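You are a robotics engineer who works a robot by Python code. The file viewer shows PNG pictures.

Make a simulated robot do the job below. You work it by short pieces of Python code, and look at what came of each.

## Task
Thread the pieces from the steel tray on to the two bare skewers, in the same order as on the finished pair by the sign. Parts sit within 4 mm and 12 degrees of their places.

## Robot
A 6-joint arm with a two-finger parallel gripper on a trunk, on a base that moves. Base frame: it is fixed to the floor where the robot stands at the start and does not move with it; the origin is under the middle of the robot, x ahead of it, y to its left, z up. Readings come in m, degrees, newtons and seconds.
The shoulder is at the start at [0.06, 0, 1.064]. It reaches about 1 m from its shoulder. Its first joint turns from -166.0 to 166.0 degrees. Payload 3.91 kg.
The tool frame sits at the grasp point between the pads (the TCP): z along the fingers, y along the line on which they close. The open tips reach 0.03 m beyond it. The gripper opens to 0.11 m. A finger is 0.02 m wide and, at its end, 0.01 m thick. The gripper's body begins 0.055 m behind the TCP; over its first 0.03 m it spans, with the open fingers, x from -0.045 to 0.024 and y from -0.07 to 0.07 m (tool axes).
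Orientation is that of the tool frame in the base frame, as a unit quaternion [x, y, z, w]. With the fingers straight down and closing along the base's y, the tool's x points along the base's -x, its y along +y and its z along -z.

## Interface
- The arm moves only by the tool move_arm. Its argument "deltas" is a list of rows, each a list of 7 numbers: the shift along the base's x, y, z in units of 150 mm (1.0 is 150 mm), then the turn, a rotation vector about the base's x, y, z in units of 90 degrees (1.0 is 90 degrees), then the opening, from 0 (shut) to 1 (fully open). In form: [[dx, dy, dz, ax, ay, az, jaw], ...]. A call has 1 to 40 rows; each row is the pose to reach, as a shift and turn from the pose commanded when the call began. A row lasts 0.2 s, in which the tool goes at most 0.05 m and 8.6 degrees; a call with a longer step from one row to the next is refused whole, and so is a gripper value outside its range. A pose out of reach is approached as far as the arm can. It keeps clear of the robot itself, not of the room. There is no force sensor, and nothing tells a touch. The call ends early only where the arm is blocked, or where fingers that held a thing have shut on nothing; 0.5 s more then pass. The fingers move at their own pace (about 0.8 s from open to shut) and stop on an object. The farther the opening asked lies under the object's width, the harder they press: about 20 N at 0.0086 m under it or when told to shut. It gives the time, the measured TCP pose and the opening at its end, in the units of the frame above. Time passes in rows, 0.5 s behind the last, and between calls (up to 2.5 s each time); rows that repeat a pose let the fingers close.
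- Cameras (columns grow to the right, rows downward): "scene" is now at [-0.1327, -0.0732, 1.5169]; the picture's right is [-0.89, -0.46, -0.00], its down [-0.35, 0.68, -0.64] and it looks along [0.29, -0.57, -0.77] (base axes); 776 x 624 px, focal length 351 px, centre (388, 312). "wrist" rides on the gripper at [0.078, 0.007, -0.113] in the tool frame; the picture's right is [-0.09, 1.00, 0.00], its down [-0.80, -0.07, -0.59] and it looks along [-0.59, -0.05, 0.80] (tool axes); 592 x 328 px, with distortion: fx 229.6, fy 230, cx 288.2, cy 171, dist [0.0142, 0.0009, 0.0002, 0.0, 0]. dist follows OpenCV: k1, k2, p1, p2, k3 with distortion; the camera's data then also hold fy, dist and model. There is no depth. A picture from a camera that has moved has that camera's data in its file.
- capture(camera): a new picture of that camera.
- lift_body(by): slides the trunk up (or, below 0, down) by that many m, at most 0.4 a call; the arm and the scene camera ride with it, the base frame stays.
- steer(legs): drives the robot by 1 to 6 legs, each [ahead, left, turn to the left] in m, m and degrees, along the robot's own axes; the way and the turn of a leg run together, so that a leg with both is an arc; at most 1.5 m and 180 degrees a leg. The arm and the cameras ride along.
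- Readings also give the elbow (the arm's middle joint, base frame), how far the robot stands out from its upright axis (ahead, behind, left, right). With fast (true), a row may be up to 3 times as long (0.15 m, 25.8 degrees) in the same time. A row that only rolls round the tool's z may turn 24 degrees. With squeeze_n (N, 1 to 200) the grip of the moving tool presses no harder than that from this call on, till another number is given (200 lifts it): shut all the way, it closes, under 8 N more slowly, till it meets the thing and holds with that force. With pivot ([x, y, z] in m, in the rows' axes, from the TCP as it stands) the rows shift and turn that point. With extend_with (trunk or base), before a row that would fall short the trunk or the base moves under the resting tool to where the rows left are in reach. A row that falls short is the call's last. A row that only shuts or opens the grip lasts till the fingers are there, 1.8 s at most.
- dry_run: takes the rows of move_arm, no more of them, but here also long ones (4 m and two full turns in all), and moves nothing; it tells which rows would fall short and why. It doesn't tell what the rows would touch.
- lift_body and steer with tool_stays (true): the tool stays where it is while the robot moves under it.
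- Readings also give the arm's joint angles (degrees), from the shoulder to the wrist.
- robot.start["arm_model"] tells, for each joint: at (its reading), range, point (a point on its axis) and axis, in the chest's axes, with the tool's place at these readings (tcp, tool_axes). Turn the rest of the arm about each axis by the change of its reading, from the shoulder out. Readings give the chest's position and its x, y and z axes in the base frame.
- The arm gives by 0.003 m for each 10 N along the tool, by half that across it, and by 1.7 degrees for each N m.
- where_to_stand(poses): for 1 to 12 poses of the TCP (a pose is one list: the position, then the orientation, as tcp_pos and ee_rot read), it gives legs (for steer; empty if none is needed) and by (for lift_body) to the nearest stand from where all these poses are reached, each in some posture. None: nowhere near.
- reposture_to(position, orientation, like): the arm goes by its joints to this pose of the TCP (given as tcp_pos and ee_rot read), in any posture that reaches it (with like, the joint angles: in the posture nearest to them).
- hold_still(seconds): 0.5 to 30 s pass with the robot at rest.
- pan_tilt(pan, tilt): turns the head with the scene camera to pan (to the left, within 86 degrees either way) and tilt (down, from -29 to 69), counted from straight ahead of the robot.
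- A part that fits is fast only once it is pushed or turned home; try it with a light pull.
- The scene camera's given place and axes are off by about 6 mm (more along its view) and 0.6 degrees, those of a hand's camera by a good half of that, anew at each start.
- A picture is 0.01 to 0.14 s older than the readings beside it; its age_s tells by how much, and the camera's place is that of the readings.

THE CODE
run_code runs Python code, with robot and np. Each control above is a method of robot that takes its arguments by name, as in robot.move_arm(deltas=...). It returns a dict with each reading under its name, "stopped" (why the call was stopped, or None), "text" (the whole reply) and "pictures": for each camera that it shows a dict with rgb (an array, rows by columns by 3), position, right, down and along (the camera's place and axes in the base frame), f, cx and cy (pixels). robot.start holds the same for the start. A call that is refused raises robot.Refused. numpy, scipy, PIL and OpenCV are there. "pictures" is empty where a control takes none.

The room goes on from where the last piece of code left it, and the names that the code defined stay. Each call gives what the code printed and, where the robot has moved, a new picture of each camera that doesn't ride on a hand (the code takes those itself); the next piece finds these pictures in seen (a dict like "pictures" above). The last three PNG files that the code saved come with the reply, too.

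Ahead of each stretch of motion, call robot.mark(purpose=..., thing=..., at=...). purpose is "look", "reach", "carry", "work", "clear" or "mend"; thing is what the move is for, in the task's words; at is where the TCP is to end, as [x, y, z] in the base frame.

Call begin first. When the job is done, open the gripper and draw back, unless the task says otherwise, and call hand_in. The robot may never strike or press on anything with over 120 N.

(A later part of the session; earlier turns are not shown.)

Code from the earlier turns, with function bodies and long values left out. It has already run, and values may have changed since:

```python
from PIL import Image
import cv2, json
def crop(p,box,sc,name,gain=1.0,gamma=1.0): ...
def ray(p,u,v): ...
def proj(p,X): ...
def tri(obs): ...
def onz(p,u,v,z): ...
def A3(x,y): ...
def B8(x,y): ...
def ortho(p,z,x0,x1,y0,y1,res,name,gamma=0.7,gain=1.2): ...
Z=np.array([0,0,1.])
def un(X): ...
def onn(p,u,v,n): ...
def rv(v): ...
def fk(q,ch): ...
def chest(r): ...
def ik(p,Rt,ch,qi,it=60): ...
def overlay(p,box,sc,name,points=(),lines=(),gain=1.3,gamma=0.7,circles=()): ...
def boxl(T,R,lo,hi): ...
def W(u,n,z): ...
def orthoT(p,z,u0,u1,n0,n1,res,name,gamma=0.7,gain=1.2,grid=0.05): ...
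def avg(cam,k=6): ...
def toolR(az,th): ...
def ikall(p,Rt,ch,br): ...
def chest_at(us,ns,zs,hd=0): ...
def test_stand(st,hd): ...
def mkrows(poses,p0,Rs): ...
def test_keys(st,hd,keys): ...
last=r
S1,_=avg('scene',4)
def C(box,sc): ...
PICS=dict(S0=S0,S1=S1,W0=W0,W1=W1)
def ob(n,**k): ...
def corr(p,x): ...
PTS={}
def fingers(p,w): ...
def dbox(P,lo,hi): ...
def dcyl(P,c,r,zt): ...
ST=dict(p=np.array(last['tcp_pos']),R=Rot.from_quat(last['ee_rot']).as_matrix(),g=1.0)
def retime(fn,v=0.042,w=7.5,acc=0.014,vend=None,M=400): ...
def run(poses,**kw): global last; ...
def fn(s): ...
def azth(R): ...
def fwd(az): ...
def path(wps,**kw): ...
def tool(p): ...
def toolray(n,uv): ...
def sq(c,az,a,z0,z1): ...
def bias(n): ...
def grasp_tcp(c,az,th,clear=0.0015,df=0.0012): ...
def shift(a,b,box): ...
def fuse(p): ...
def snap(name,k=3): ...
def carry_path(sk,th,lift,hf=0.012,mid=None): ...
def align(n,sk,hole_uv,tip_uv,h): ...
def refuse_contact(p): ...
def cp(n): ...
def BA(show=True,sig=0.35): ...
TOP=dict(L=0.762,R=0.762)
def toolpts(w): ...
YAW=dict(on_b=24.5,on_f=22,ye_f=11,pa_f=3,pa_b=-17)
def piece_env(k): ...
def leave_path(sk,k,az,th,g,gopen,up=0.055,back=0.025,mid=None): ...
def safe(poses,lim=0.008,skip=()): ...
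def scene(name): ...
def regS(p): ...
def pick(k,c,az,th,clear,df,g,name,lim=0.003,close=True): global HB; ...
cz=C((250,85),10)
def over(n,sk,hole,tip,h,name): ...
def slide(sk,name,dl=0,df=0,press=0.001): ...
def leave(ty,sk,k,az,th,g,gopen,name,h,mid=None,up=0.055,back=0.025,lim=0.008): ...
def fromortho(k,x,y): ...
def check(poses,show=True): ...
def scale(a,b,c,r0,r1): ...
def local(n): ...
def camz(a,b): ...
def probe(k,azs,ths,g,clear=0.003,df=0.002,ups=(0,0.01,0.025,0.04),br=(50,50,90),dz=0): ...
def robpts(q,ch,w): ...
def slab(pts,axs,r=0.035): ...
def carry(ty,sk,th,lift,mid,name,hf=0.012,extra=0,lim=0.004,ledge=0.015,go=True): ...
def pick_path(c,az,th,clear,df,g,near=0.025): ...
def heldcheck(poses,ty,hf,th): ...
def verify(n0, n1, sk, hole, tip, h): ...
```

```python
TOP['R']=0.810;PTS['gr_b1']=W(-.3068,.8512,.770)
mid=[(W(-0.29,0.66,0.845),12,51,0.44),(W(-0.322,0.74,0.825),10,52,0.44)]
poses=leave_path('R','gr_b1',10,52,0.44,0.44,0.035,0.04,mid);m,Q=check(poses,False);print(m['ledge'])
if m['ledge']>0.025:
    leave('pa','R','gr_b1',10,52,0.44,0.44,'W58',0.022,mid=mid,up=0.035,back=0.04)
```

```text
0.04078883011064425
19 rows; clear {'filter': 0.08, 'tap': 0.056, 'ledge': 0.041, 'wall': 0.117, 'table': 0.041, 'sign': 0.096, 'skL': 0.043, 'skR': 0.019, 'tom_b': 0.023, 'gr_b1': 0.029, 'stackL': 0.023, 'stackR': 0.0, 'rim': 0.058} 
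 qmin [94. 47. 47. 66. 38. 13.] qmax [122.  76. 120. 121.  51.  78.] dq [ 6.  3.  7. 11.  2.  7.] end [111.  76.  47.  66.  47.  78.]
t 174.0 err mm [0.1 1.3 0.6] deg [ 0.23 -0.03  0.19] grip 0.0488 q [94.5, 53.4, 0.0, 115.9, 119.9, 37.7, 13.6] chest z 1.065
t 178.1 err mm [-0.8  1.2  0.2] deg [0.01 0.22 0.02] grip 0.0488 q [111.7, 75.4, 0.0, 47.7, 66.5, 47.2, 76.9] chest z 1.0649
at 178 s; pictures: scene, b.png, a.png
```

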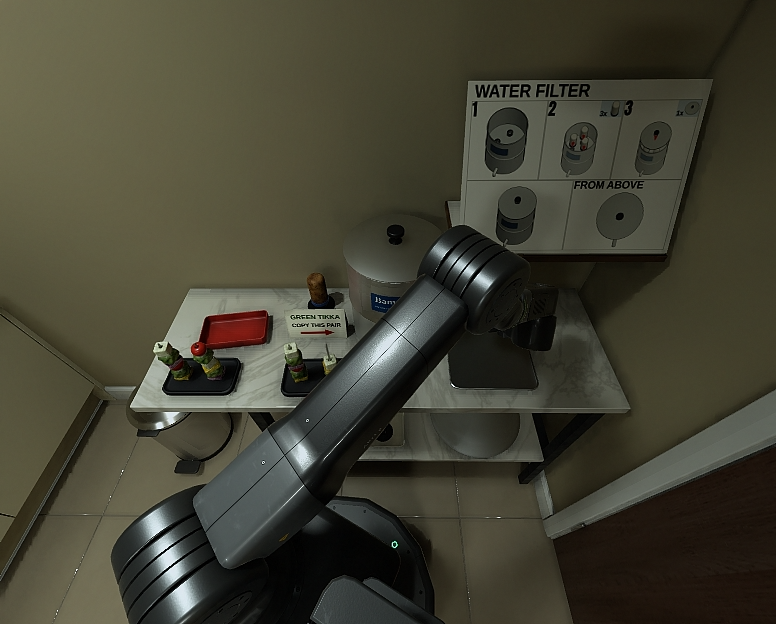

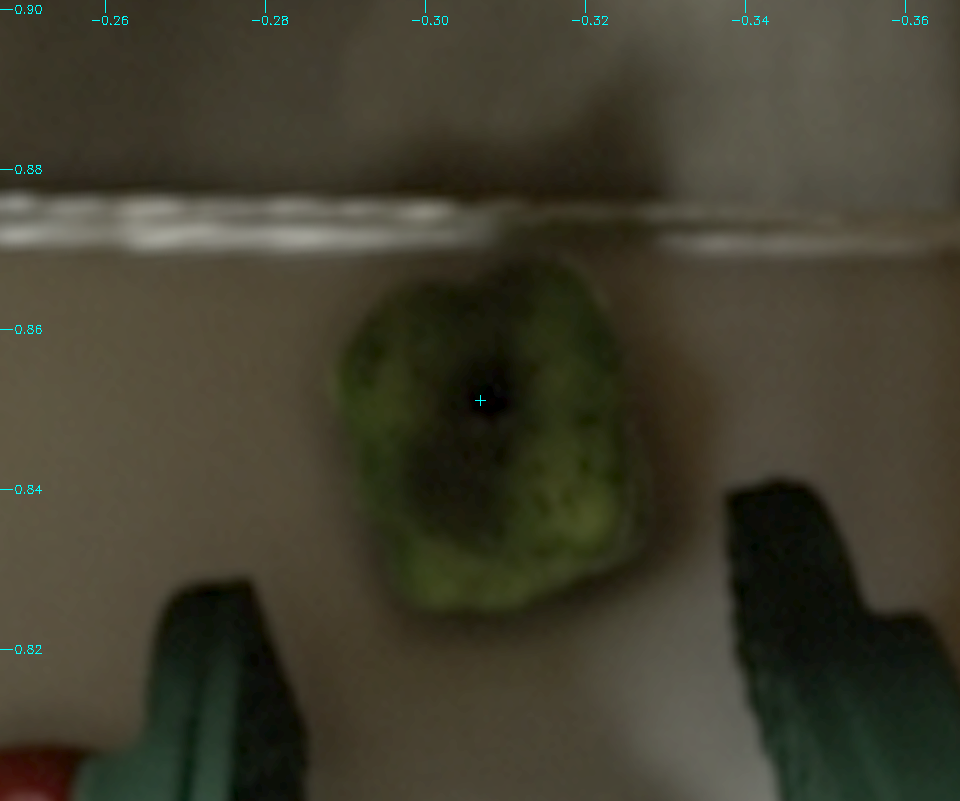

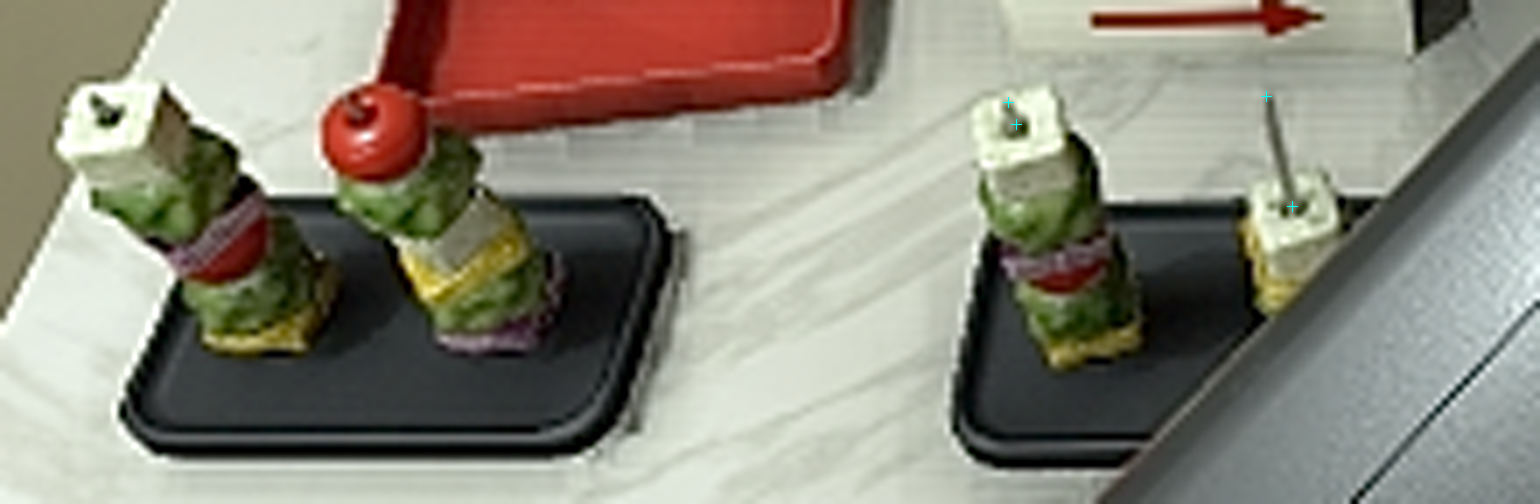

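```python
if pick('gr_b1',fromortho('gr_b1',484,397)-0.6*local('W58'),10,52,.004,-.002,0.44,'W59',lim=0.003) and abs(last['grip_width']-0.036)<0.003:
    crop(PICS['W59'],(190,60,400,220),4,'c.png',1.6,.55)
    p0=ST['p'].copy();f=fwd(10)
    carry('gr','R',52,0.013,[(p0+Z*0.035-f*0.05,10,52,0),(W(-0.305,0.72,0.84),11,52,0),(W(-0.24,0.648,0.872),13,52,0)],'W60',hf=0.014,extra=0.011,lim=0.003,ledge=0.018)
```

```text
7 rows; clear {'filter': 0.086, 'ledge': 0.03, 'wall': 0.073, 'table': 0.009, 'tom_b': 0.017, 'gr_b1': 0.005, 'rim': 0.018} 
 qmin [108.  75.  40.  65.  45.  77.] qmax [112.  81.  48.  66.  47.  81.] dq [1. 1. 2. 0. 0. 2.] end [108.  81.  40.  66.  45.  81.]
t 180.9 err mm [ 0.  -0.5  0.7] deg [ 0.13 -0.05 -0.01] grip 0.0354 q [108.4, 81.1, 0.0, 40.0, 65.4, 45.6, 81.2] chest z 1.0649
held piece clear {'skR': 0.024, 'tom_b': 0.035}
19 rows; clear {'filter': 0.063, 'tap': 0.065, 'ledge': 0.03, 'wall': 0.076, 'table': 0.015, 'skL': 0.079, 'skR': 0.041, 'tom_b': 0.027, 'stackL': 0.068, 'stackR': 0.082, 'rim': 0.024} 
 qmin [102.  37.  40.  65.  43.  24.] qmax [119.  81. 123. 107.  51.  81.] dq [3. 4. 7. 6. 1. 5.] end [102.  37. 123. 107.  43.  24.]
t 185.2 err mm [ 1.2 -0.2  1.2] deg [-0.1   0.23  0.25] grip 0.0354 q [102.0, 37.2, 0.0, 123.0, 106.5, 43.6, 23.9] chest z 1.0644
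tip expected [[396. 298.]]
at 185 s; pictures: scene, c.png, b.png, a.png
```

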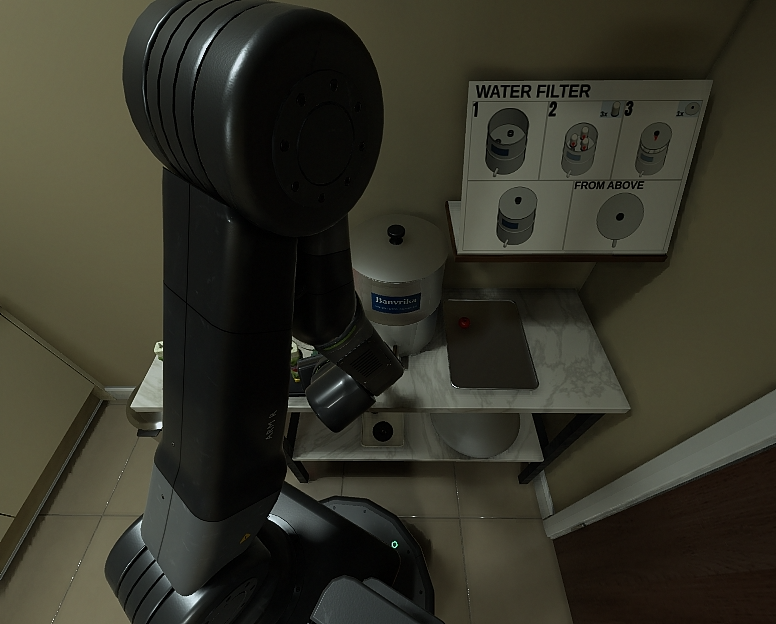

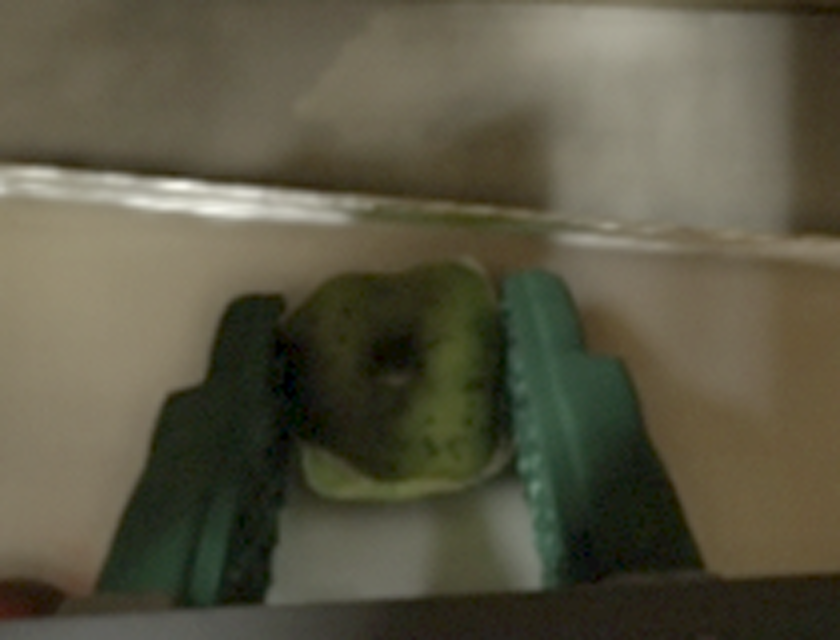

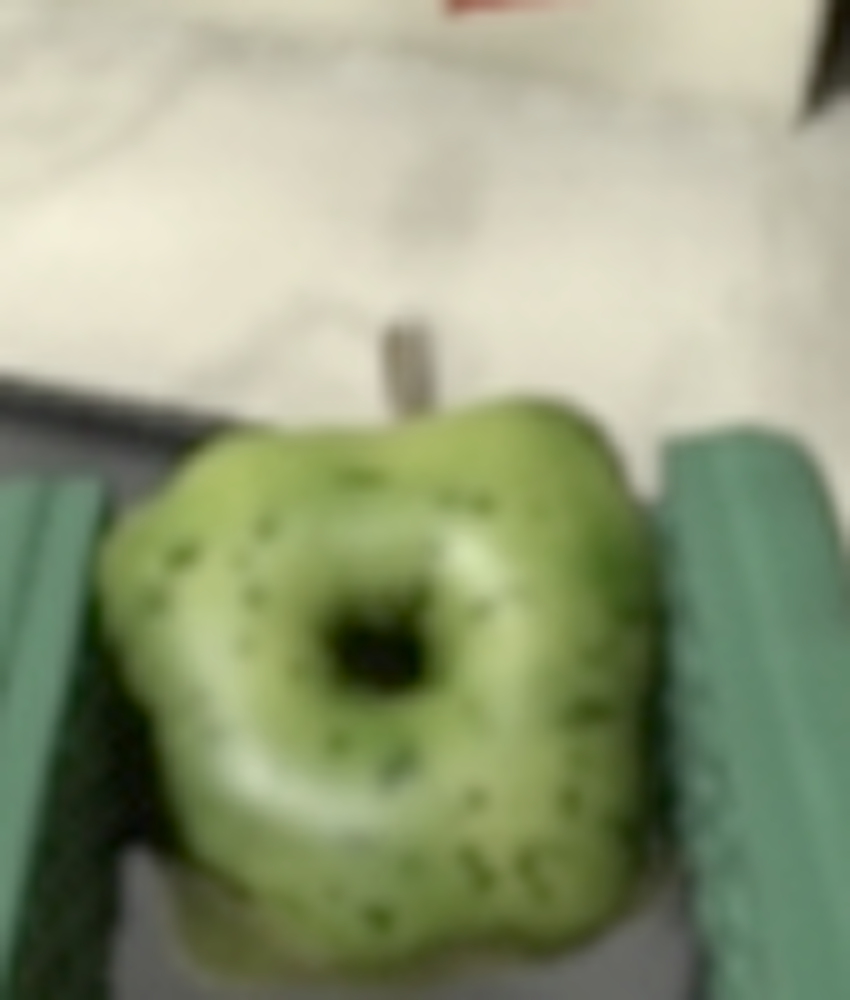

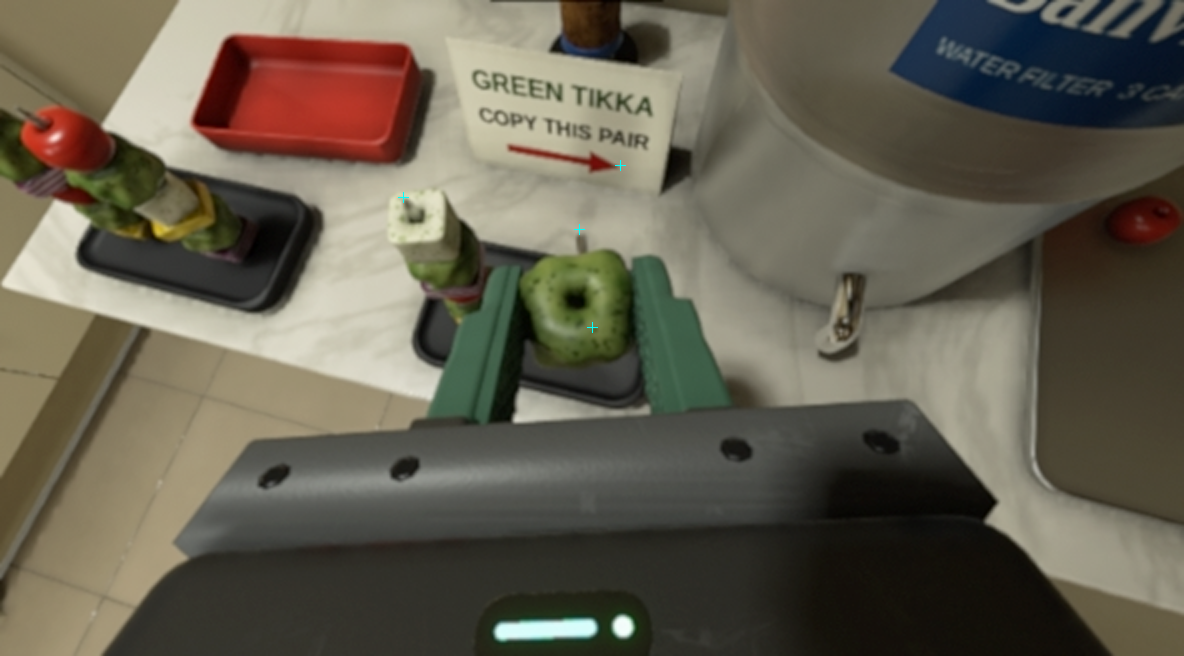

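```python
over('W60','R',(378,640),(402,310),0.0225,'W61')
verify('W60','W61','R',(378,640),(404,308),0.0225)
print('hole cmd',un(ST['p']+fwd(18)*0.0138),'earlier strokes',un(PICS['W47']['pc']+fwd(18)*0.014),un(PICS['W42']['pc']+fwd(18)*0.017),un(PICS['W57']['pc']+fwd(18)*0.0139))
```

```text
hole f,left 13.5 0.2 tip [0.0907 0.6303 0.8954] dev [-0.8 -0.9  0. ]
t 186.8 err mm [0.1 0.5 0.5] deg [-0.01  0.29  0.13] grip 0.0354 q [95.8, 39.7, 0.0, 118.9, 111.4, 41.0, 25.1] chest z 1.0644
tip should show at [[404. 768.]]
tip - hole: ahead 1.16 left 0.44 mm; match 0.94
hole cmd [0.0891 0.6294 0.9242] earlier strokes [0.0887 0.63   0.7985] [0.0891 0.6295 0.7863] [0.0899 0.6299 0.8379]
at 187 s; pictures: scene, b.png, a.png
```

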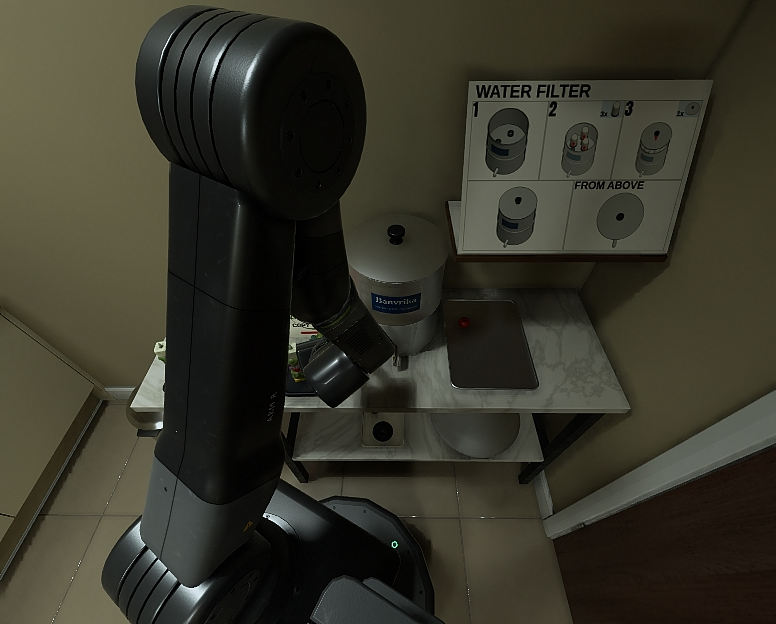

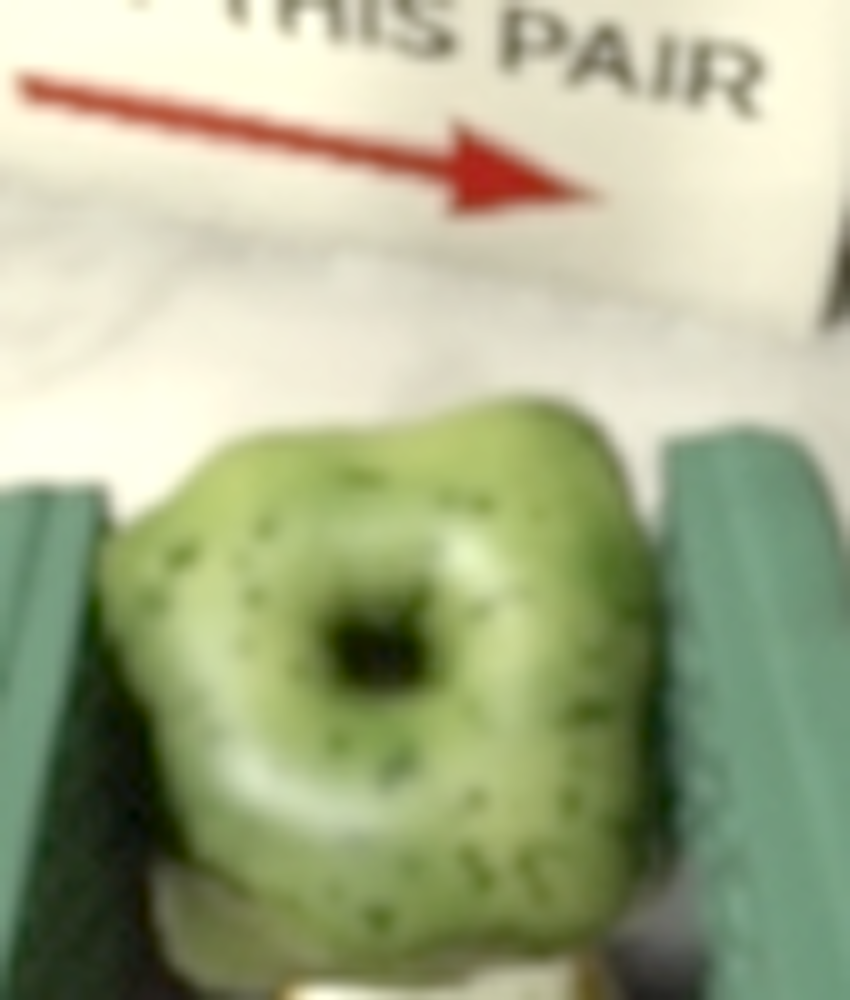

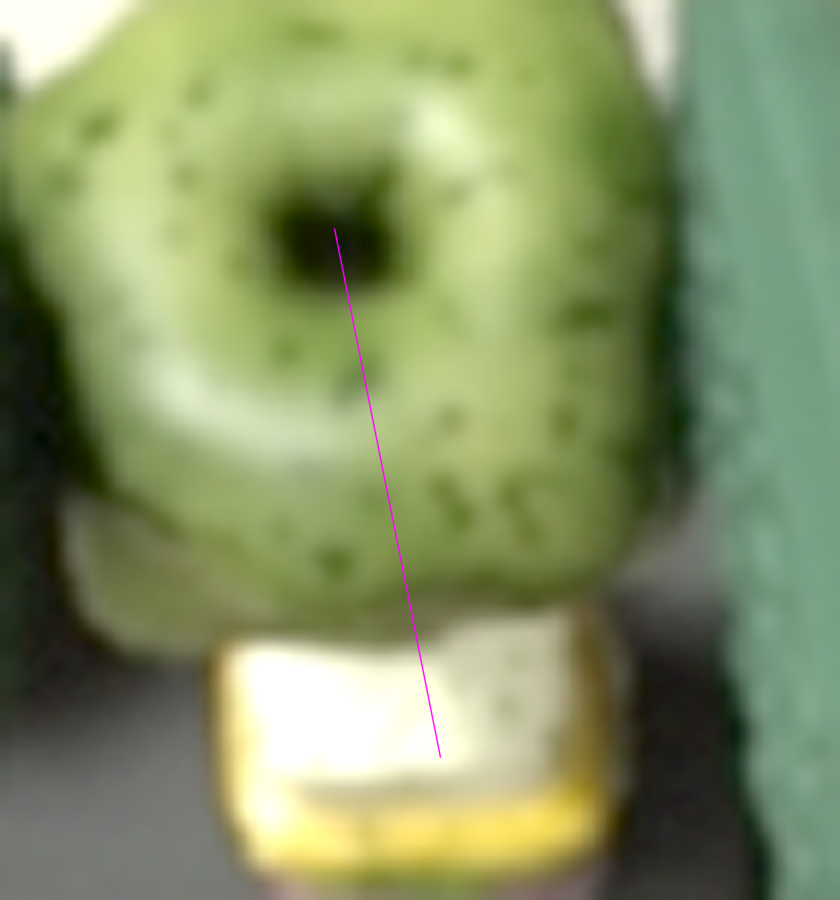

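```python
slide('R','W62',dl=0.0003,df=0.0006,press=0.0012)
```

```text
11 rows; clear {'filter': 0.086, 'tap': 0.095, 'table': 0.093, 'sign': 0.098, 'skL': 0.052, 'skR': 0.009, 'stackL': 0.031, 'stackR': 0.003} 
 qmin [ 95.  40. 118. 111.  41.   8.] qmax [ 98.  55. 119. 122.  48.  25.] dq [0. 3. 0. 2. 1. 3.] end [ 98.  55. 118. 122.  48.   8.]
t 189.3 err mm [1.5 0.2 3.3] deg [-0.31 -0.12  0.22] grip 0.0354 q [98.0, 54.5, 0.0, 118.0, 121.7, 48.1, 7.9] chest z 1.0646
underside z 0.833726623128596 expected 0.8320000000000001
at 189 s; pictures: scene, b.png
```

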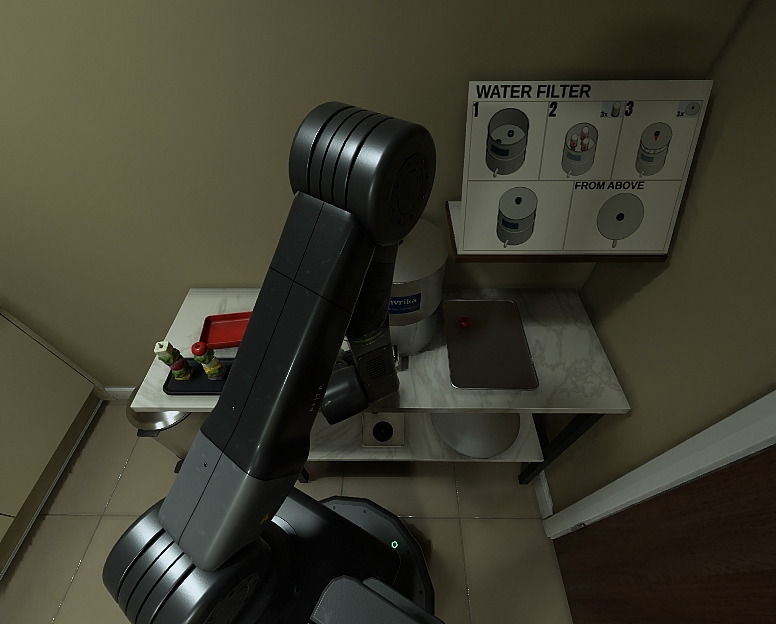

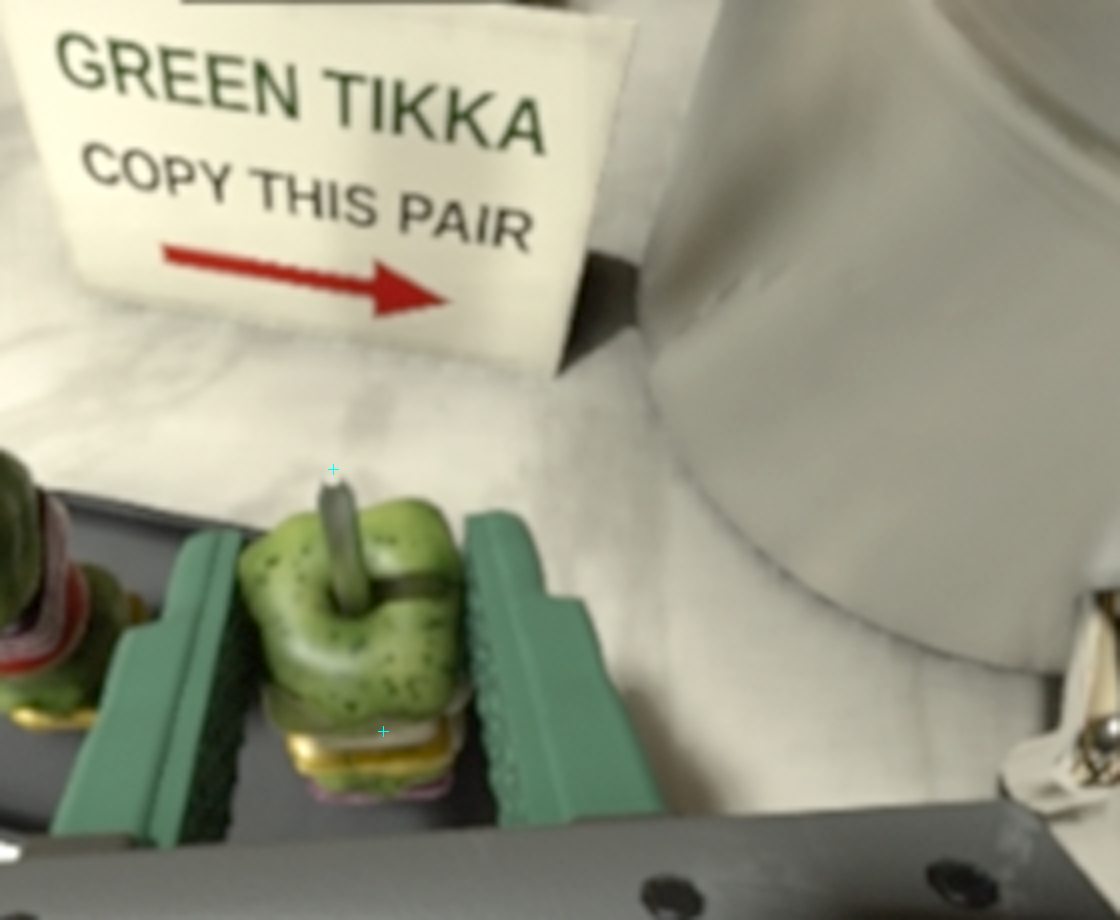

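```python
TOP['R']=0.833
mid=[(W(-0.245,0.66,0.845),13,45,0.39)]
poses=leave_path('R','tom_b',12,44,0.39,0.46,0.04,0.035,mid);m,Q=check(poses,False);print(m['ledge'],m['filter'])
if m['ledge']>0.025 and m['filter']>0.025:
    leave('gr','R','tom_b',12,44,0.39,0.46,'W63',0.026,mid=mid,up=0.04,back=0.035)
```

```text
0.045236968113133304 0.05366817380171181
17 rows; clear {'filter': 0.054, 'tap': 0.065, 'ledge': 0.045, 'table': 0.046, 'sign': 0.095, 'skL': 0.042, 'skR': 0.02, 'tom_b': 0.032, 'stackL': 0.022, 'stackR': 0.001, 'rim': 0.044} 
 qmin [98. 48. 62. 62. 42.  8.] qmax [120.  68. 122. 122.  49.  76.] dq [ 6.  3.  7. 10.  1.  8.] end [109.  68.  62.  62.  42.  76.]
t 190.0 err mm [-0.3  1.6  0.5] deg [ 0.17 -0.11  0.17] grip 0.0503 q [98.1, 54.6, 0.0, 117.9, 121.4, 47.8, 8.2] chest z 1.0643
t 193.5 err mm [-0.3  0.8  1.5] deg [-0.12  0.17  0.22] grip 0.0432 q [109.7, 67.4, 0.0, 62.8, 62.1, 42.3, 75.4] chest z 1.063
at 194 s; pictures: scene, b.png, a.png
```

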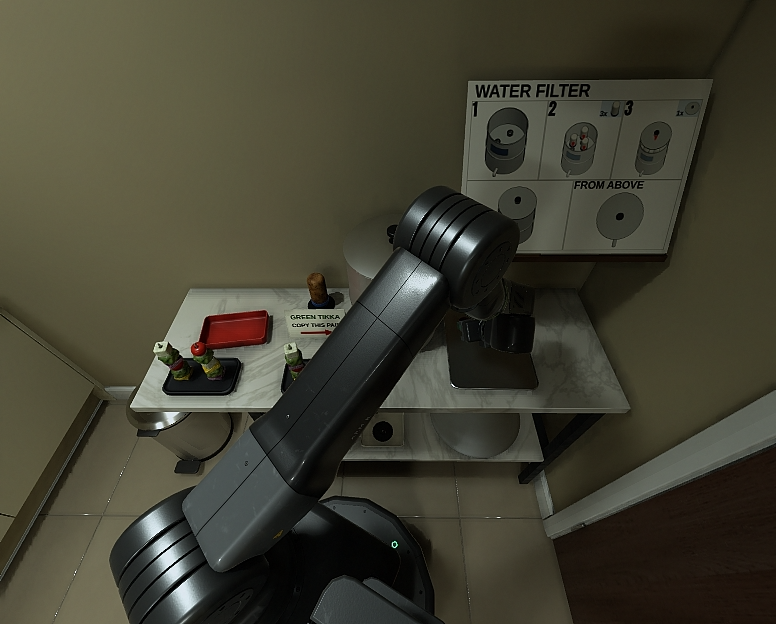

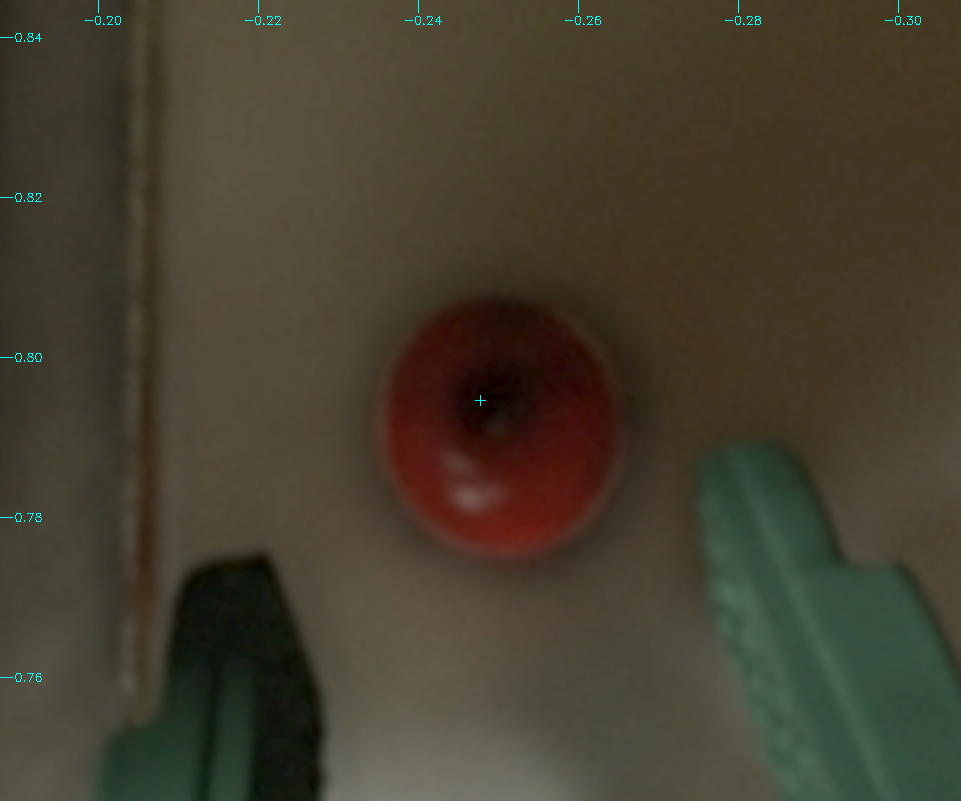

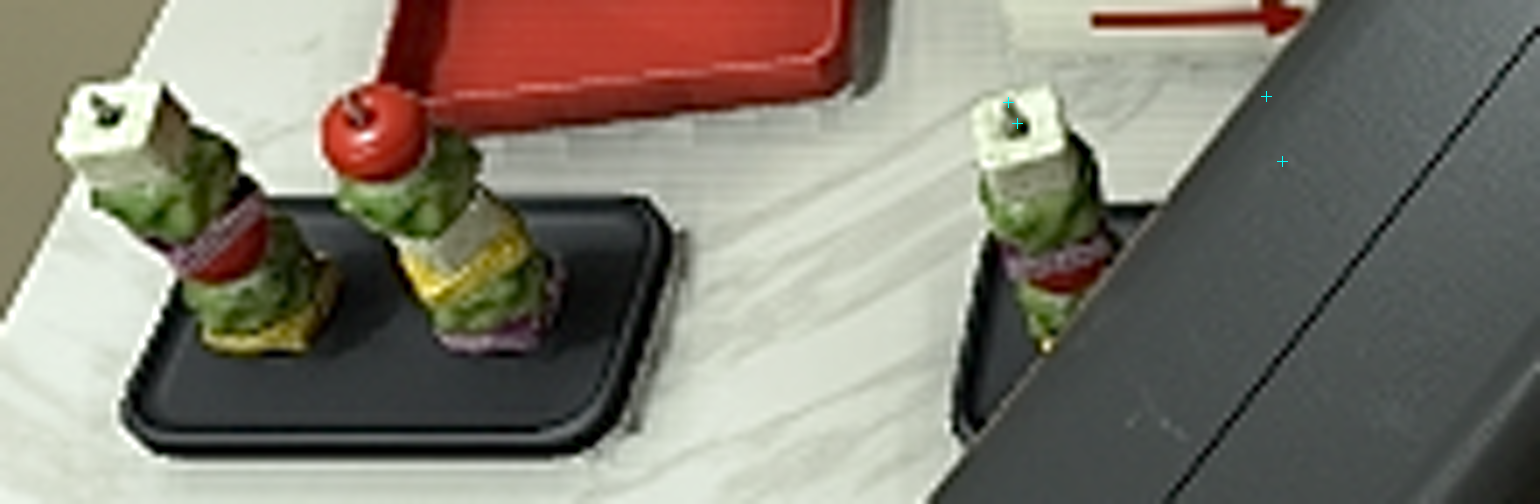

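```python
if pick('tom_b',fromortho('tom_b',492,402)-0.6*local('W63'),12,44,.004,.0003,0.39,'W64',lim=0.003) and abs(last['grip_width']-0.030)<0.003:
    crop(PICS['W64'],(190,60,400,220),4,'c.png',1.6,.55)
    p0=ST['p'].copy();f=fwd(12)
    carry('tom','R',44,0.015,[(p0+Z*0.04-f*0.05,12,44,0),(W(-0.225,0.655,0.862),14,44,0)],'W65',hf=0.013,extra=0.002,lim=0.003,ledge=0.018)
```

```text
7 rows; clear {'filter': 0.039, 'ledge': 0.031, 'table': 0.009, 'tom_b': 0.007, 'rim': 0.017} 
 qmin [106.  67.  57.  61.  40.  75.] qmax [110.  73.  63.  62.  42.  79.] dq [1. 2. 2. 1. 0. 1.] end [107.  73.  57.  62.  40.  78.]
t 196.2 err mm [-0.4  1.3 -1.3] deg [ 0.25 -0.32  0.36] grip 0.0302 q [106.9, 73.1, 0.0, 57.1, 62.5, 40.7, 77.5] chest z 1.063
held piece clear {'skR': 0.02}
17 rows; clear {'filter': 0.039, 'tap': 0.067, 'ledge': 0.037, 'table': 0.015, 'skL': 0.073, 'skR': 0.035, 'stackL': 0.063, 'stackR': 0.055, 'rim': 0.025} 
 qmin [94. 32. 57. 62. 32. 43.] qmax [115.  73. 120.  97.  45.  79.] dq [4. 4. 6. 6. 2. 3.] end [ 94.  32. 120.  97.  32.  43.]
t 200.0 err mm [ 1.2 -0.1  0.4] deg [0.4  0.34 0.32] grip 0.0302 q [93.7, 32.2, 0.0, 119.5, 96.0, 31.5, 43.1] chest z 1.0644
tip expected [[395. 318.]]
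at 200 s; pictures: scene, c.png, b.png, a.png
```

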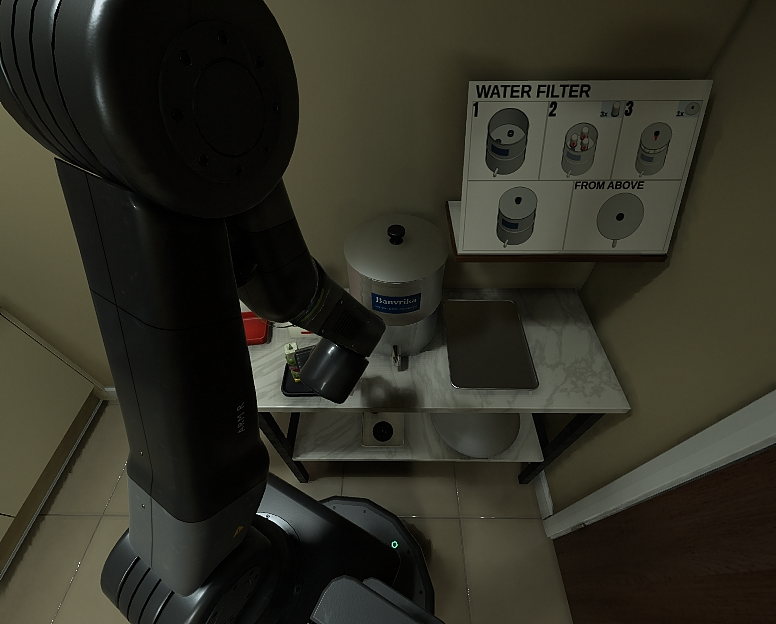

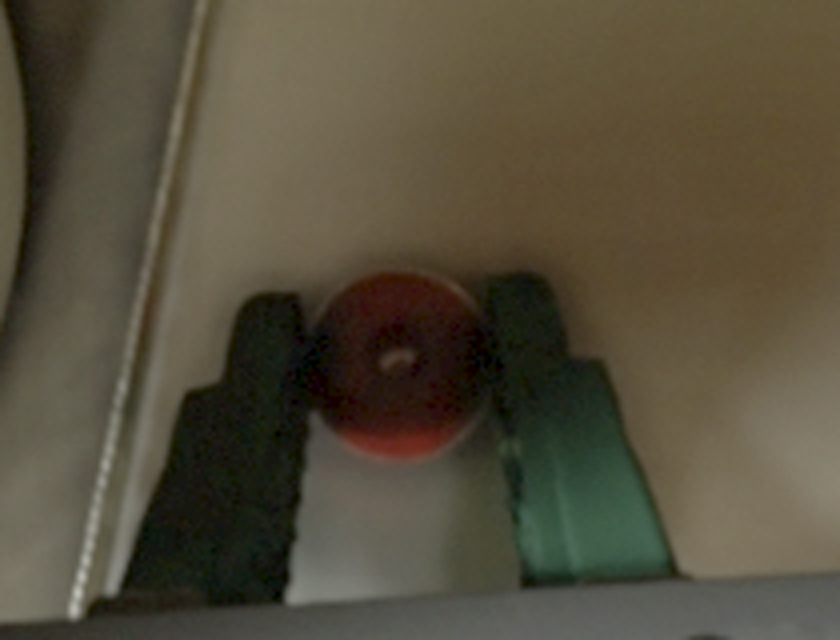

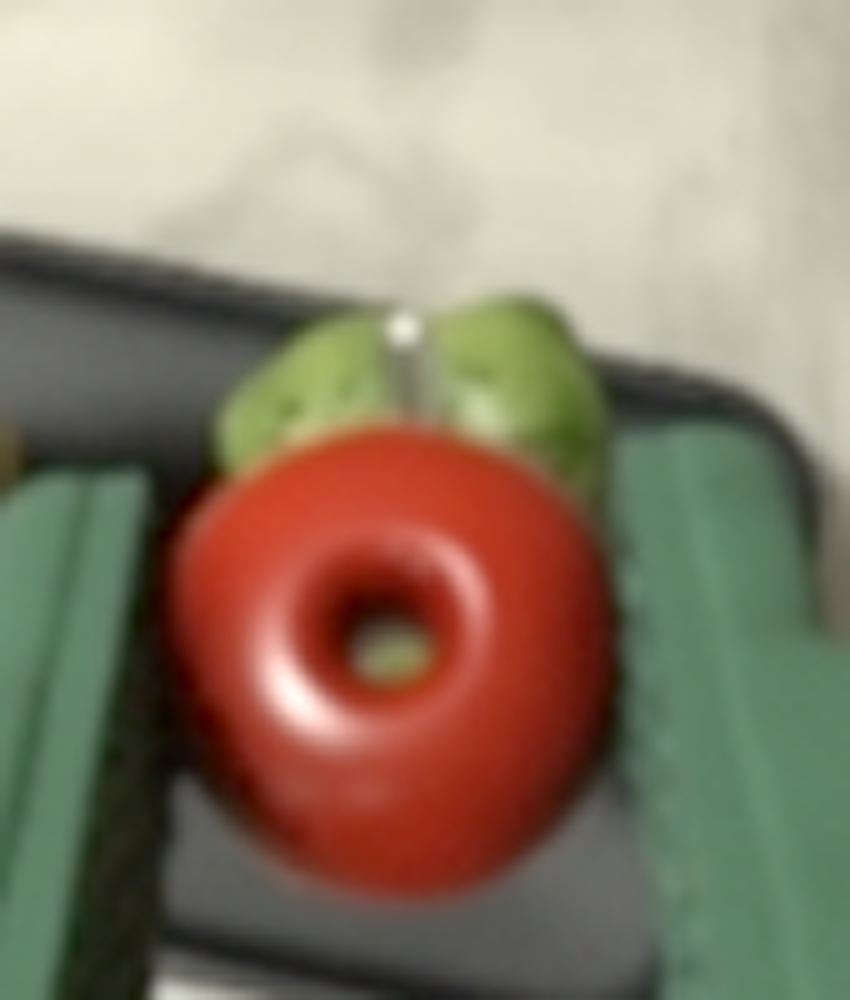

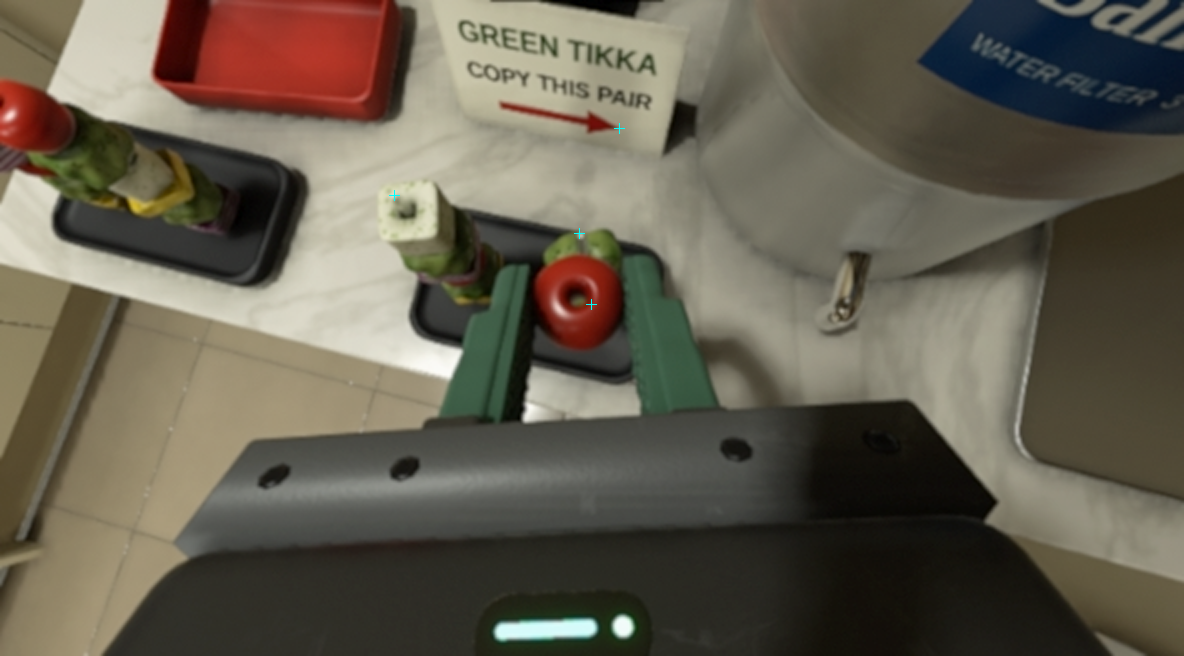

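```python
over('W65','R',(393,657),(403,328),0.012,'W66')
verify('W65','W66','R',(393,657),(403,328),0.012)
print('hole cmd',un(ST['p']+fwd(18)*0.0138))
```

```text
hole f,left 13.9 -0.2 tip [0.0906 0.6305 0.8954] dev [-0.8 -0.7  0. ]
t 201.5 err mm [ 1.   0.8 -0.5] deg [0.01 0.1  0.2 ] grip 0.0302 q [90.1, 35.1, 0.0, 116.3, 99.9, 30.0, 42.4] chest z 1.0644
tip should show at [[405. 703.]]
tip - hole: ahead 0.61 left -0.73 mm; match 0.98
hole cmd [0.0892 0.629  0.9261]
at 201 s; pictures: scene, b.png, a.png
```

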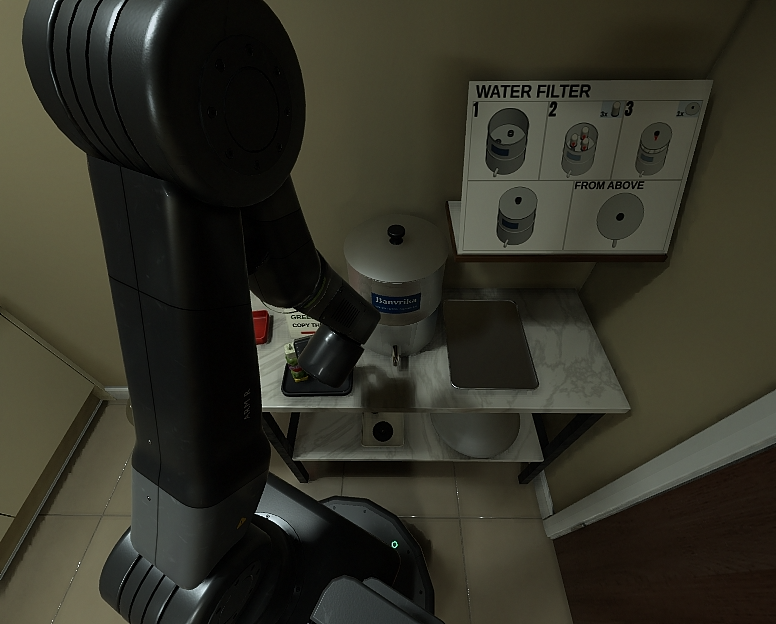

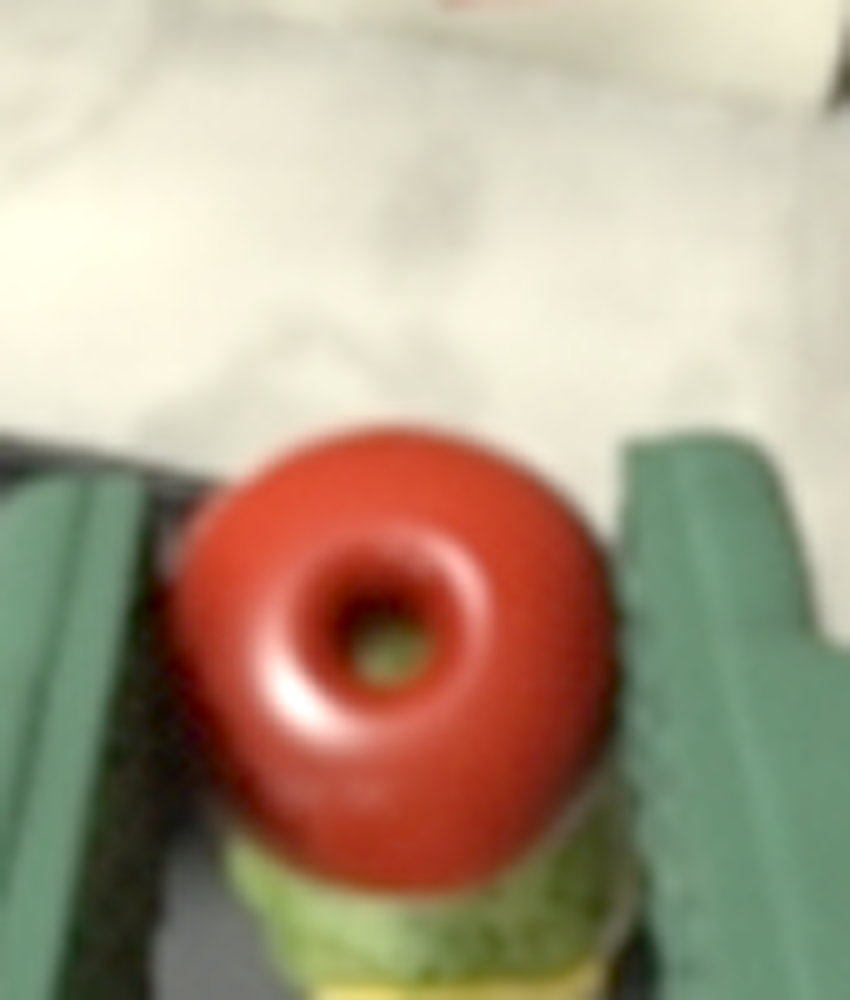

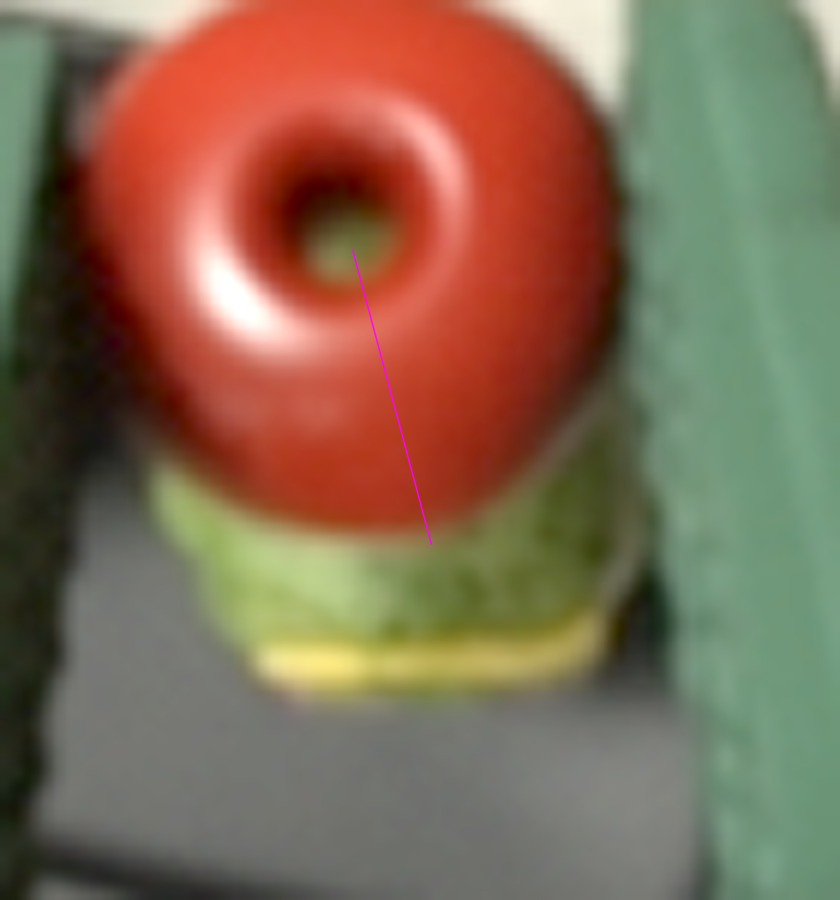

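```python
slide('R','W67',dl=-0.0002,df=0.0005,press=0.0025)
```

```text
9 rows; clear {'filter': 0.087, 'tap': 0.106, 'table': 0.118, 'sign': 0.099, 'skL': 0.052, 'skR': 0.009, 'stackL': 0.032, 'stackR': 0.001} 
 qmin [ 90.  35. 116. 100.  30.  27.] qmax [ 92.  44. 116. 111.  33.  43.] dq [1. 2. 1. 2. 1. 3.] end [ 92.  44. 116. 111.  33.  27.]
t 203.5 err mm [2.  0.3 2.3] deg [-0.13  0.06  0.19] grip 0.0302 q [92.6, 43.8, 0.0, 116.6, 111.3, 33.6, 26.3] chest z 1.0645
underside z 0.858393025006339 expected 0.859
at 204 s; pictures: scene, b.png
```

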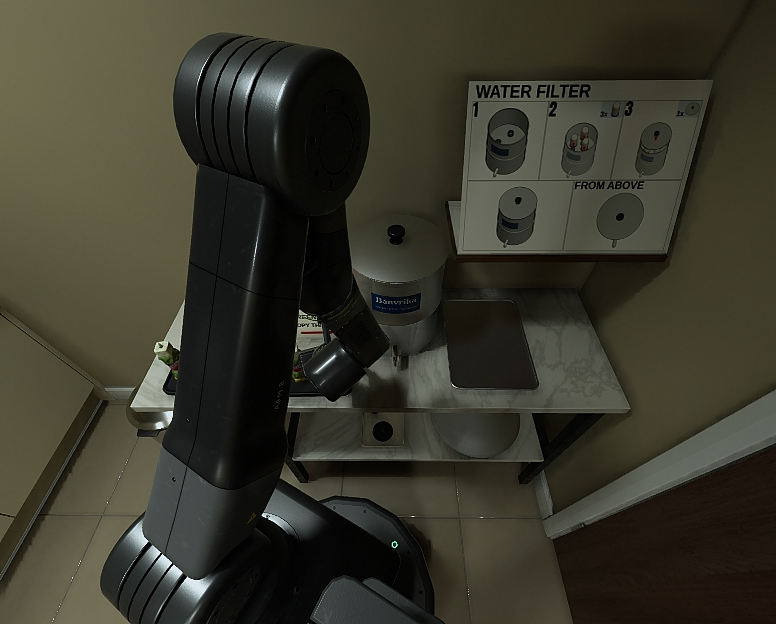

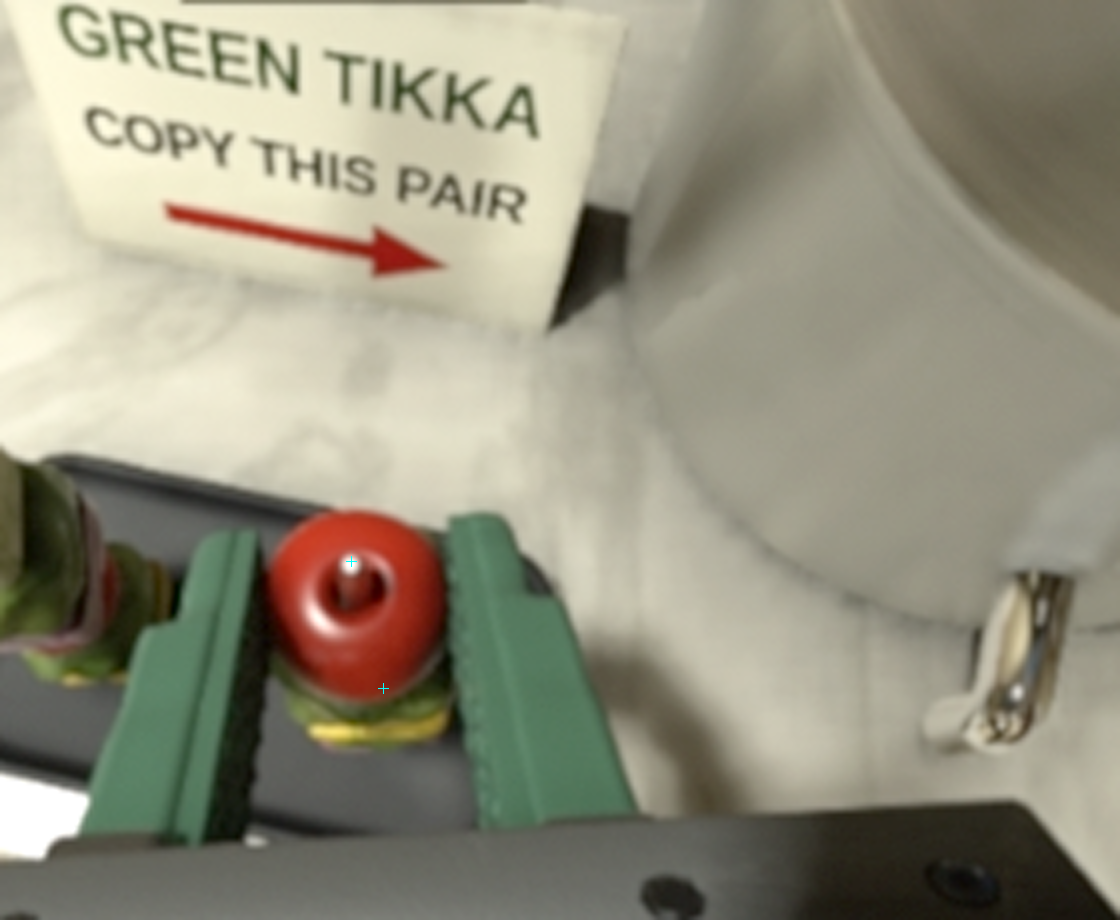

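```python
TOP['R']=0.8835
p0=ST['p'].copy();end=W(-0.02,0.545,0.985)
ST['g']=0.44;P=path([(p0-fwd(18)*0.035+Z*0.022,18,44,0.5),(end,25,42,1.0)],v=0.04,acc=0.011);ST['g']=0
poses=[(p0,ST['R'].copy(),0.44)]+P
if safe(poses,0.008,skip=('stackR',)):
    robot.mark(purpose='clear',thing='tomato on the right skewer',at=list(map(float,end)))
    run(poses);snap('W68');s=scene('S68')
    crop(s,(145,330,365,402),7,'a.png',1.3,.7)
    crop(PICS['W68'],(0,0,330,190),4.5,'b.png',1.2,.7)
    d=np.hstack([S1['rgb'][200:430,120:640],]);Image.fromarray(cv2.resize(np.vstack([S1['rgb'][200:430,120:640],s['rgb'][200:430,120:640]]),None,fx=2.5,fy=2.5,interpolation=cv2.INTER_CUBIC)).save('c.png')
```

```text
9 rows; clear {'filter': 0.079, 'tap': 0.098, 'table': 0.118, 'sign': 0.096, 'skL': 0.044, 'skR': 0.018, 'stackL': 0.024, 'stackR': -0.0} 
 qmin [ 92.  25. 112.  62.  33.  26.] qmax [107.  44. 120. 111.  45.  64.] dq [ 3.  6.  3. 13.  4. 11.] end [107.  25. 112.  62.  45.  64.]
t 206.2 err mm [-0.   0.4 -0.1] deg [ 0.29 -0.16  0.09] grip 0.1098 q [107.8, 25.2, 0.0, 111.9, 61.4, 45.7, 64.0] chest z 1.0644
at 206 s; pictures: scene, a.png, b.png, c.png
```

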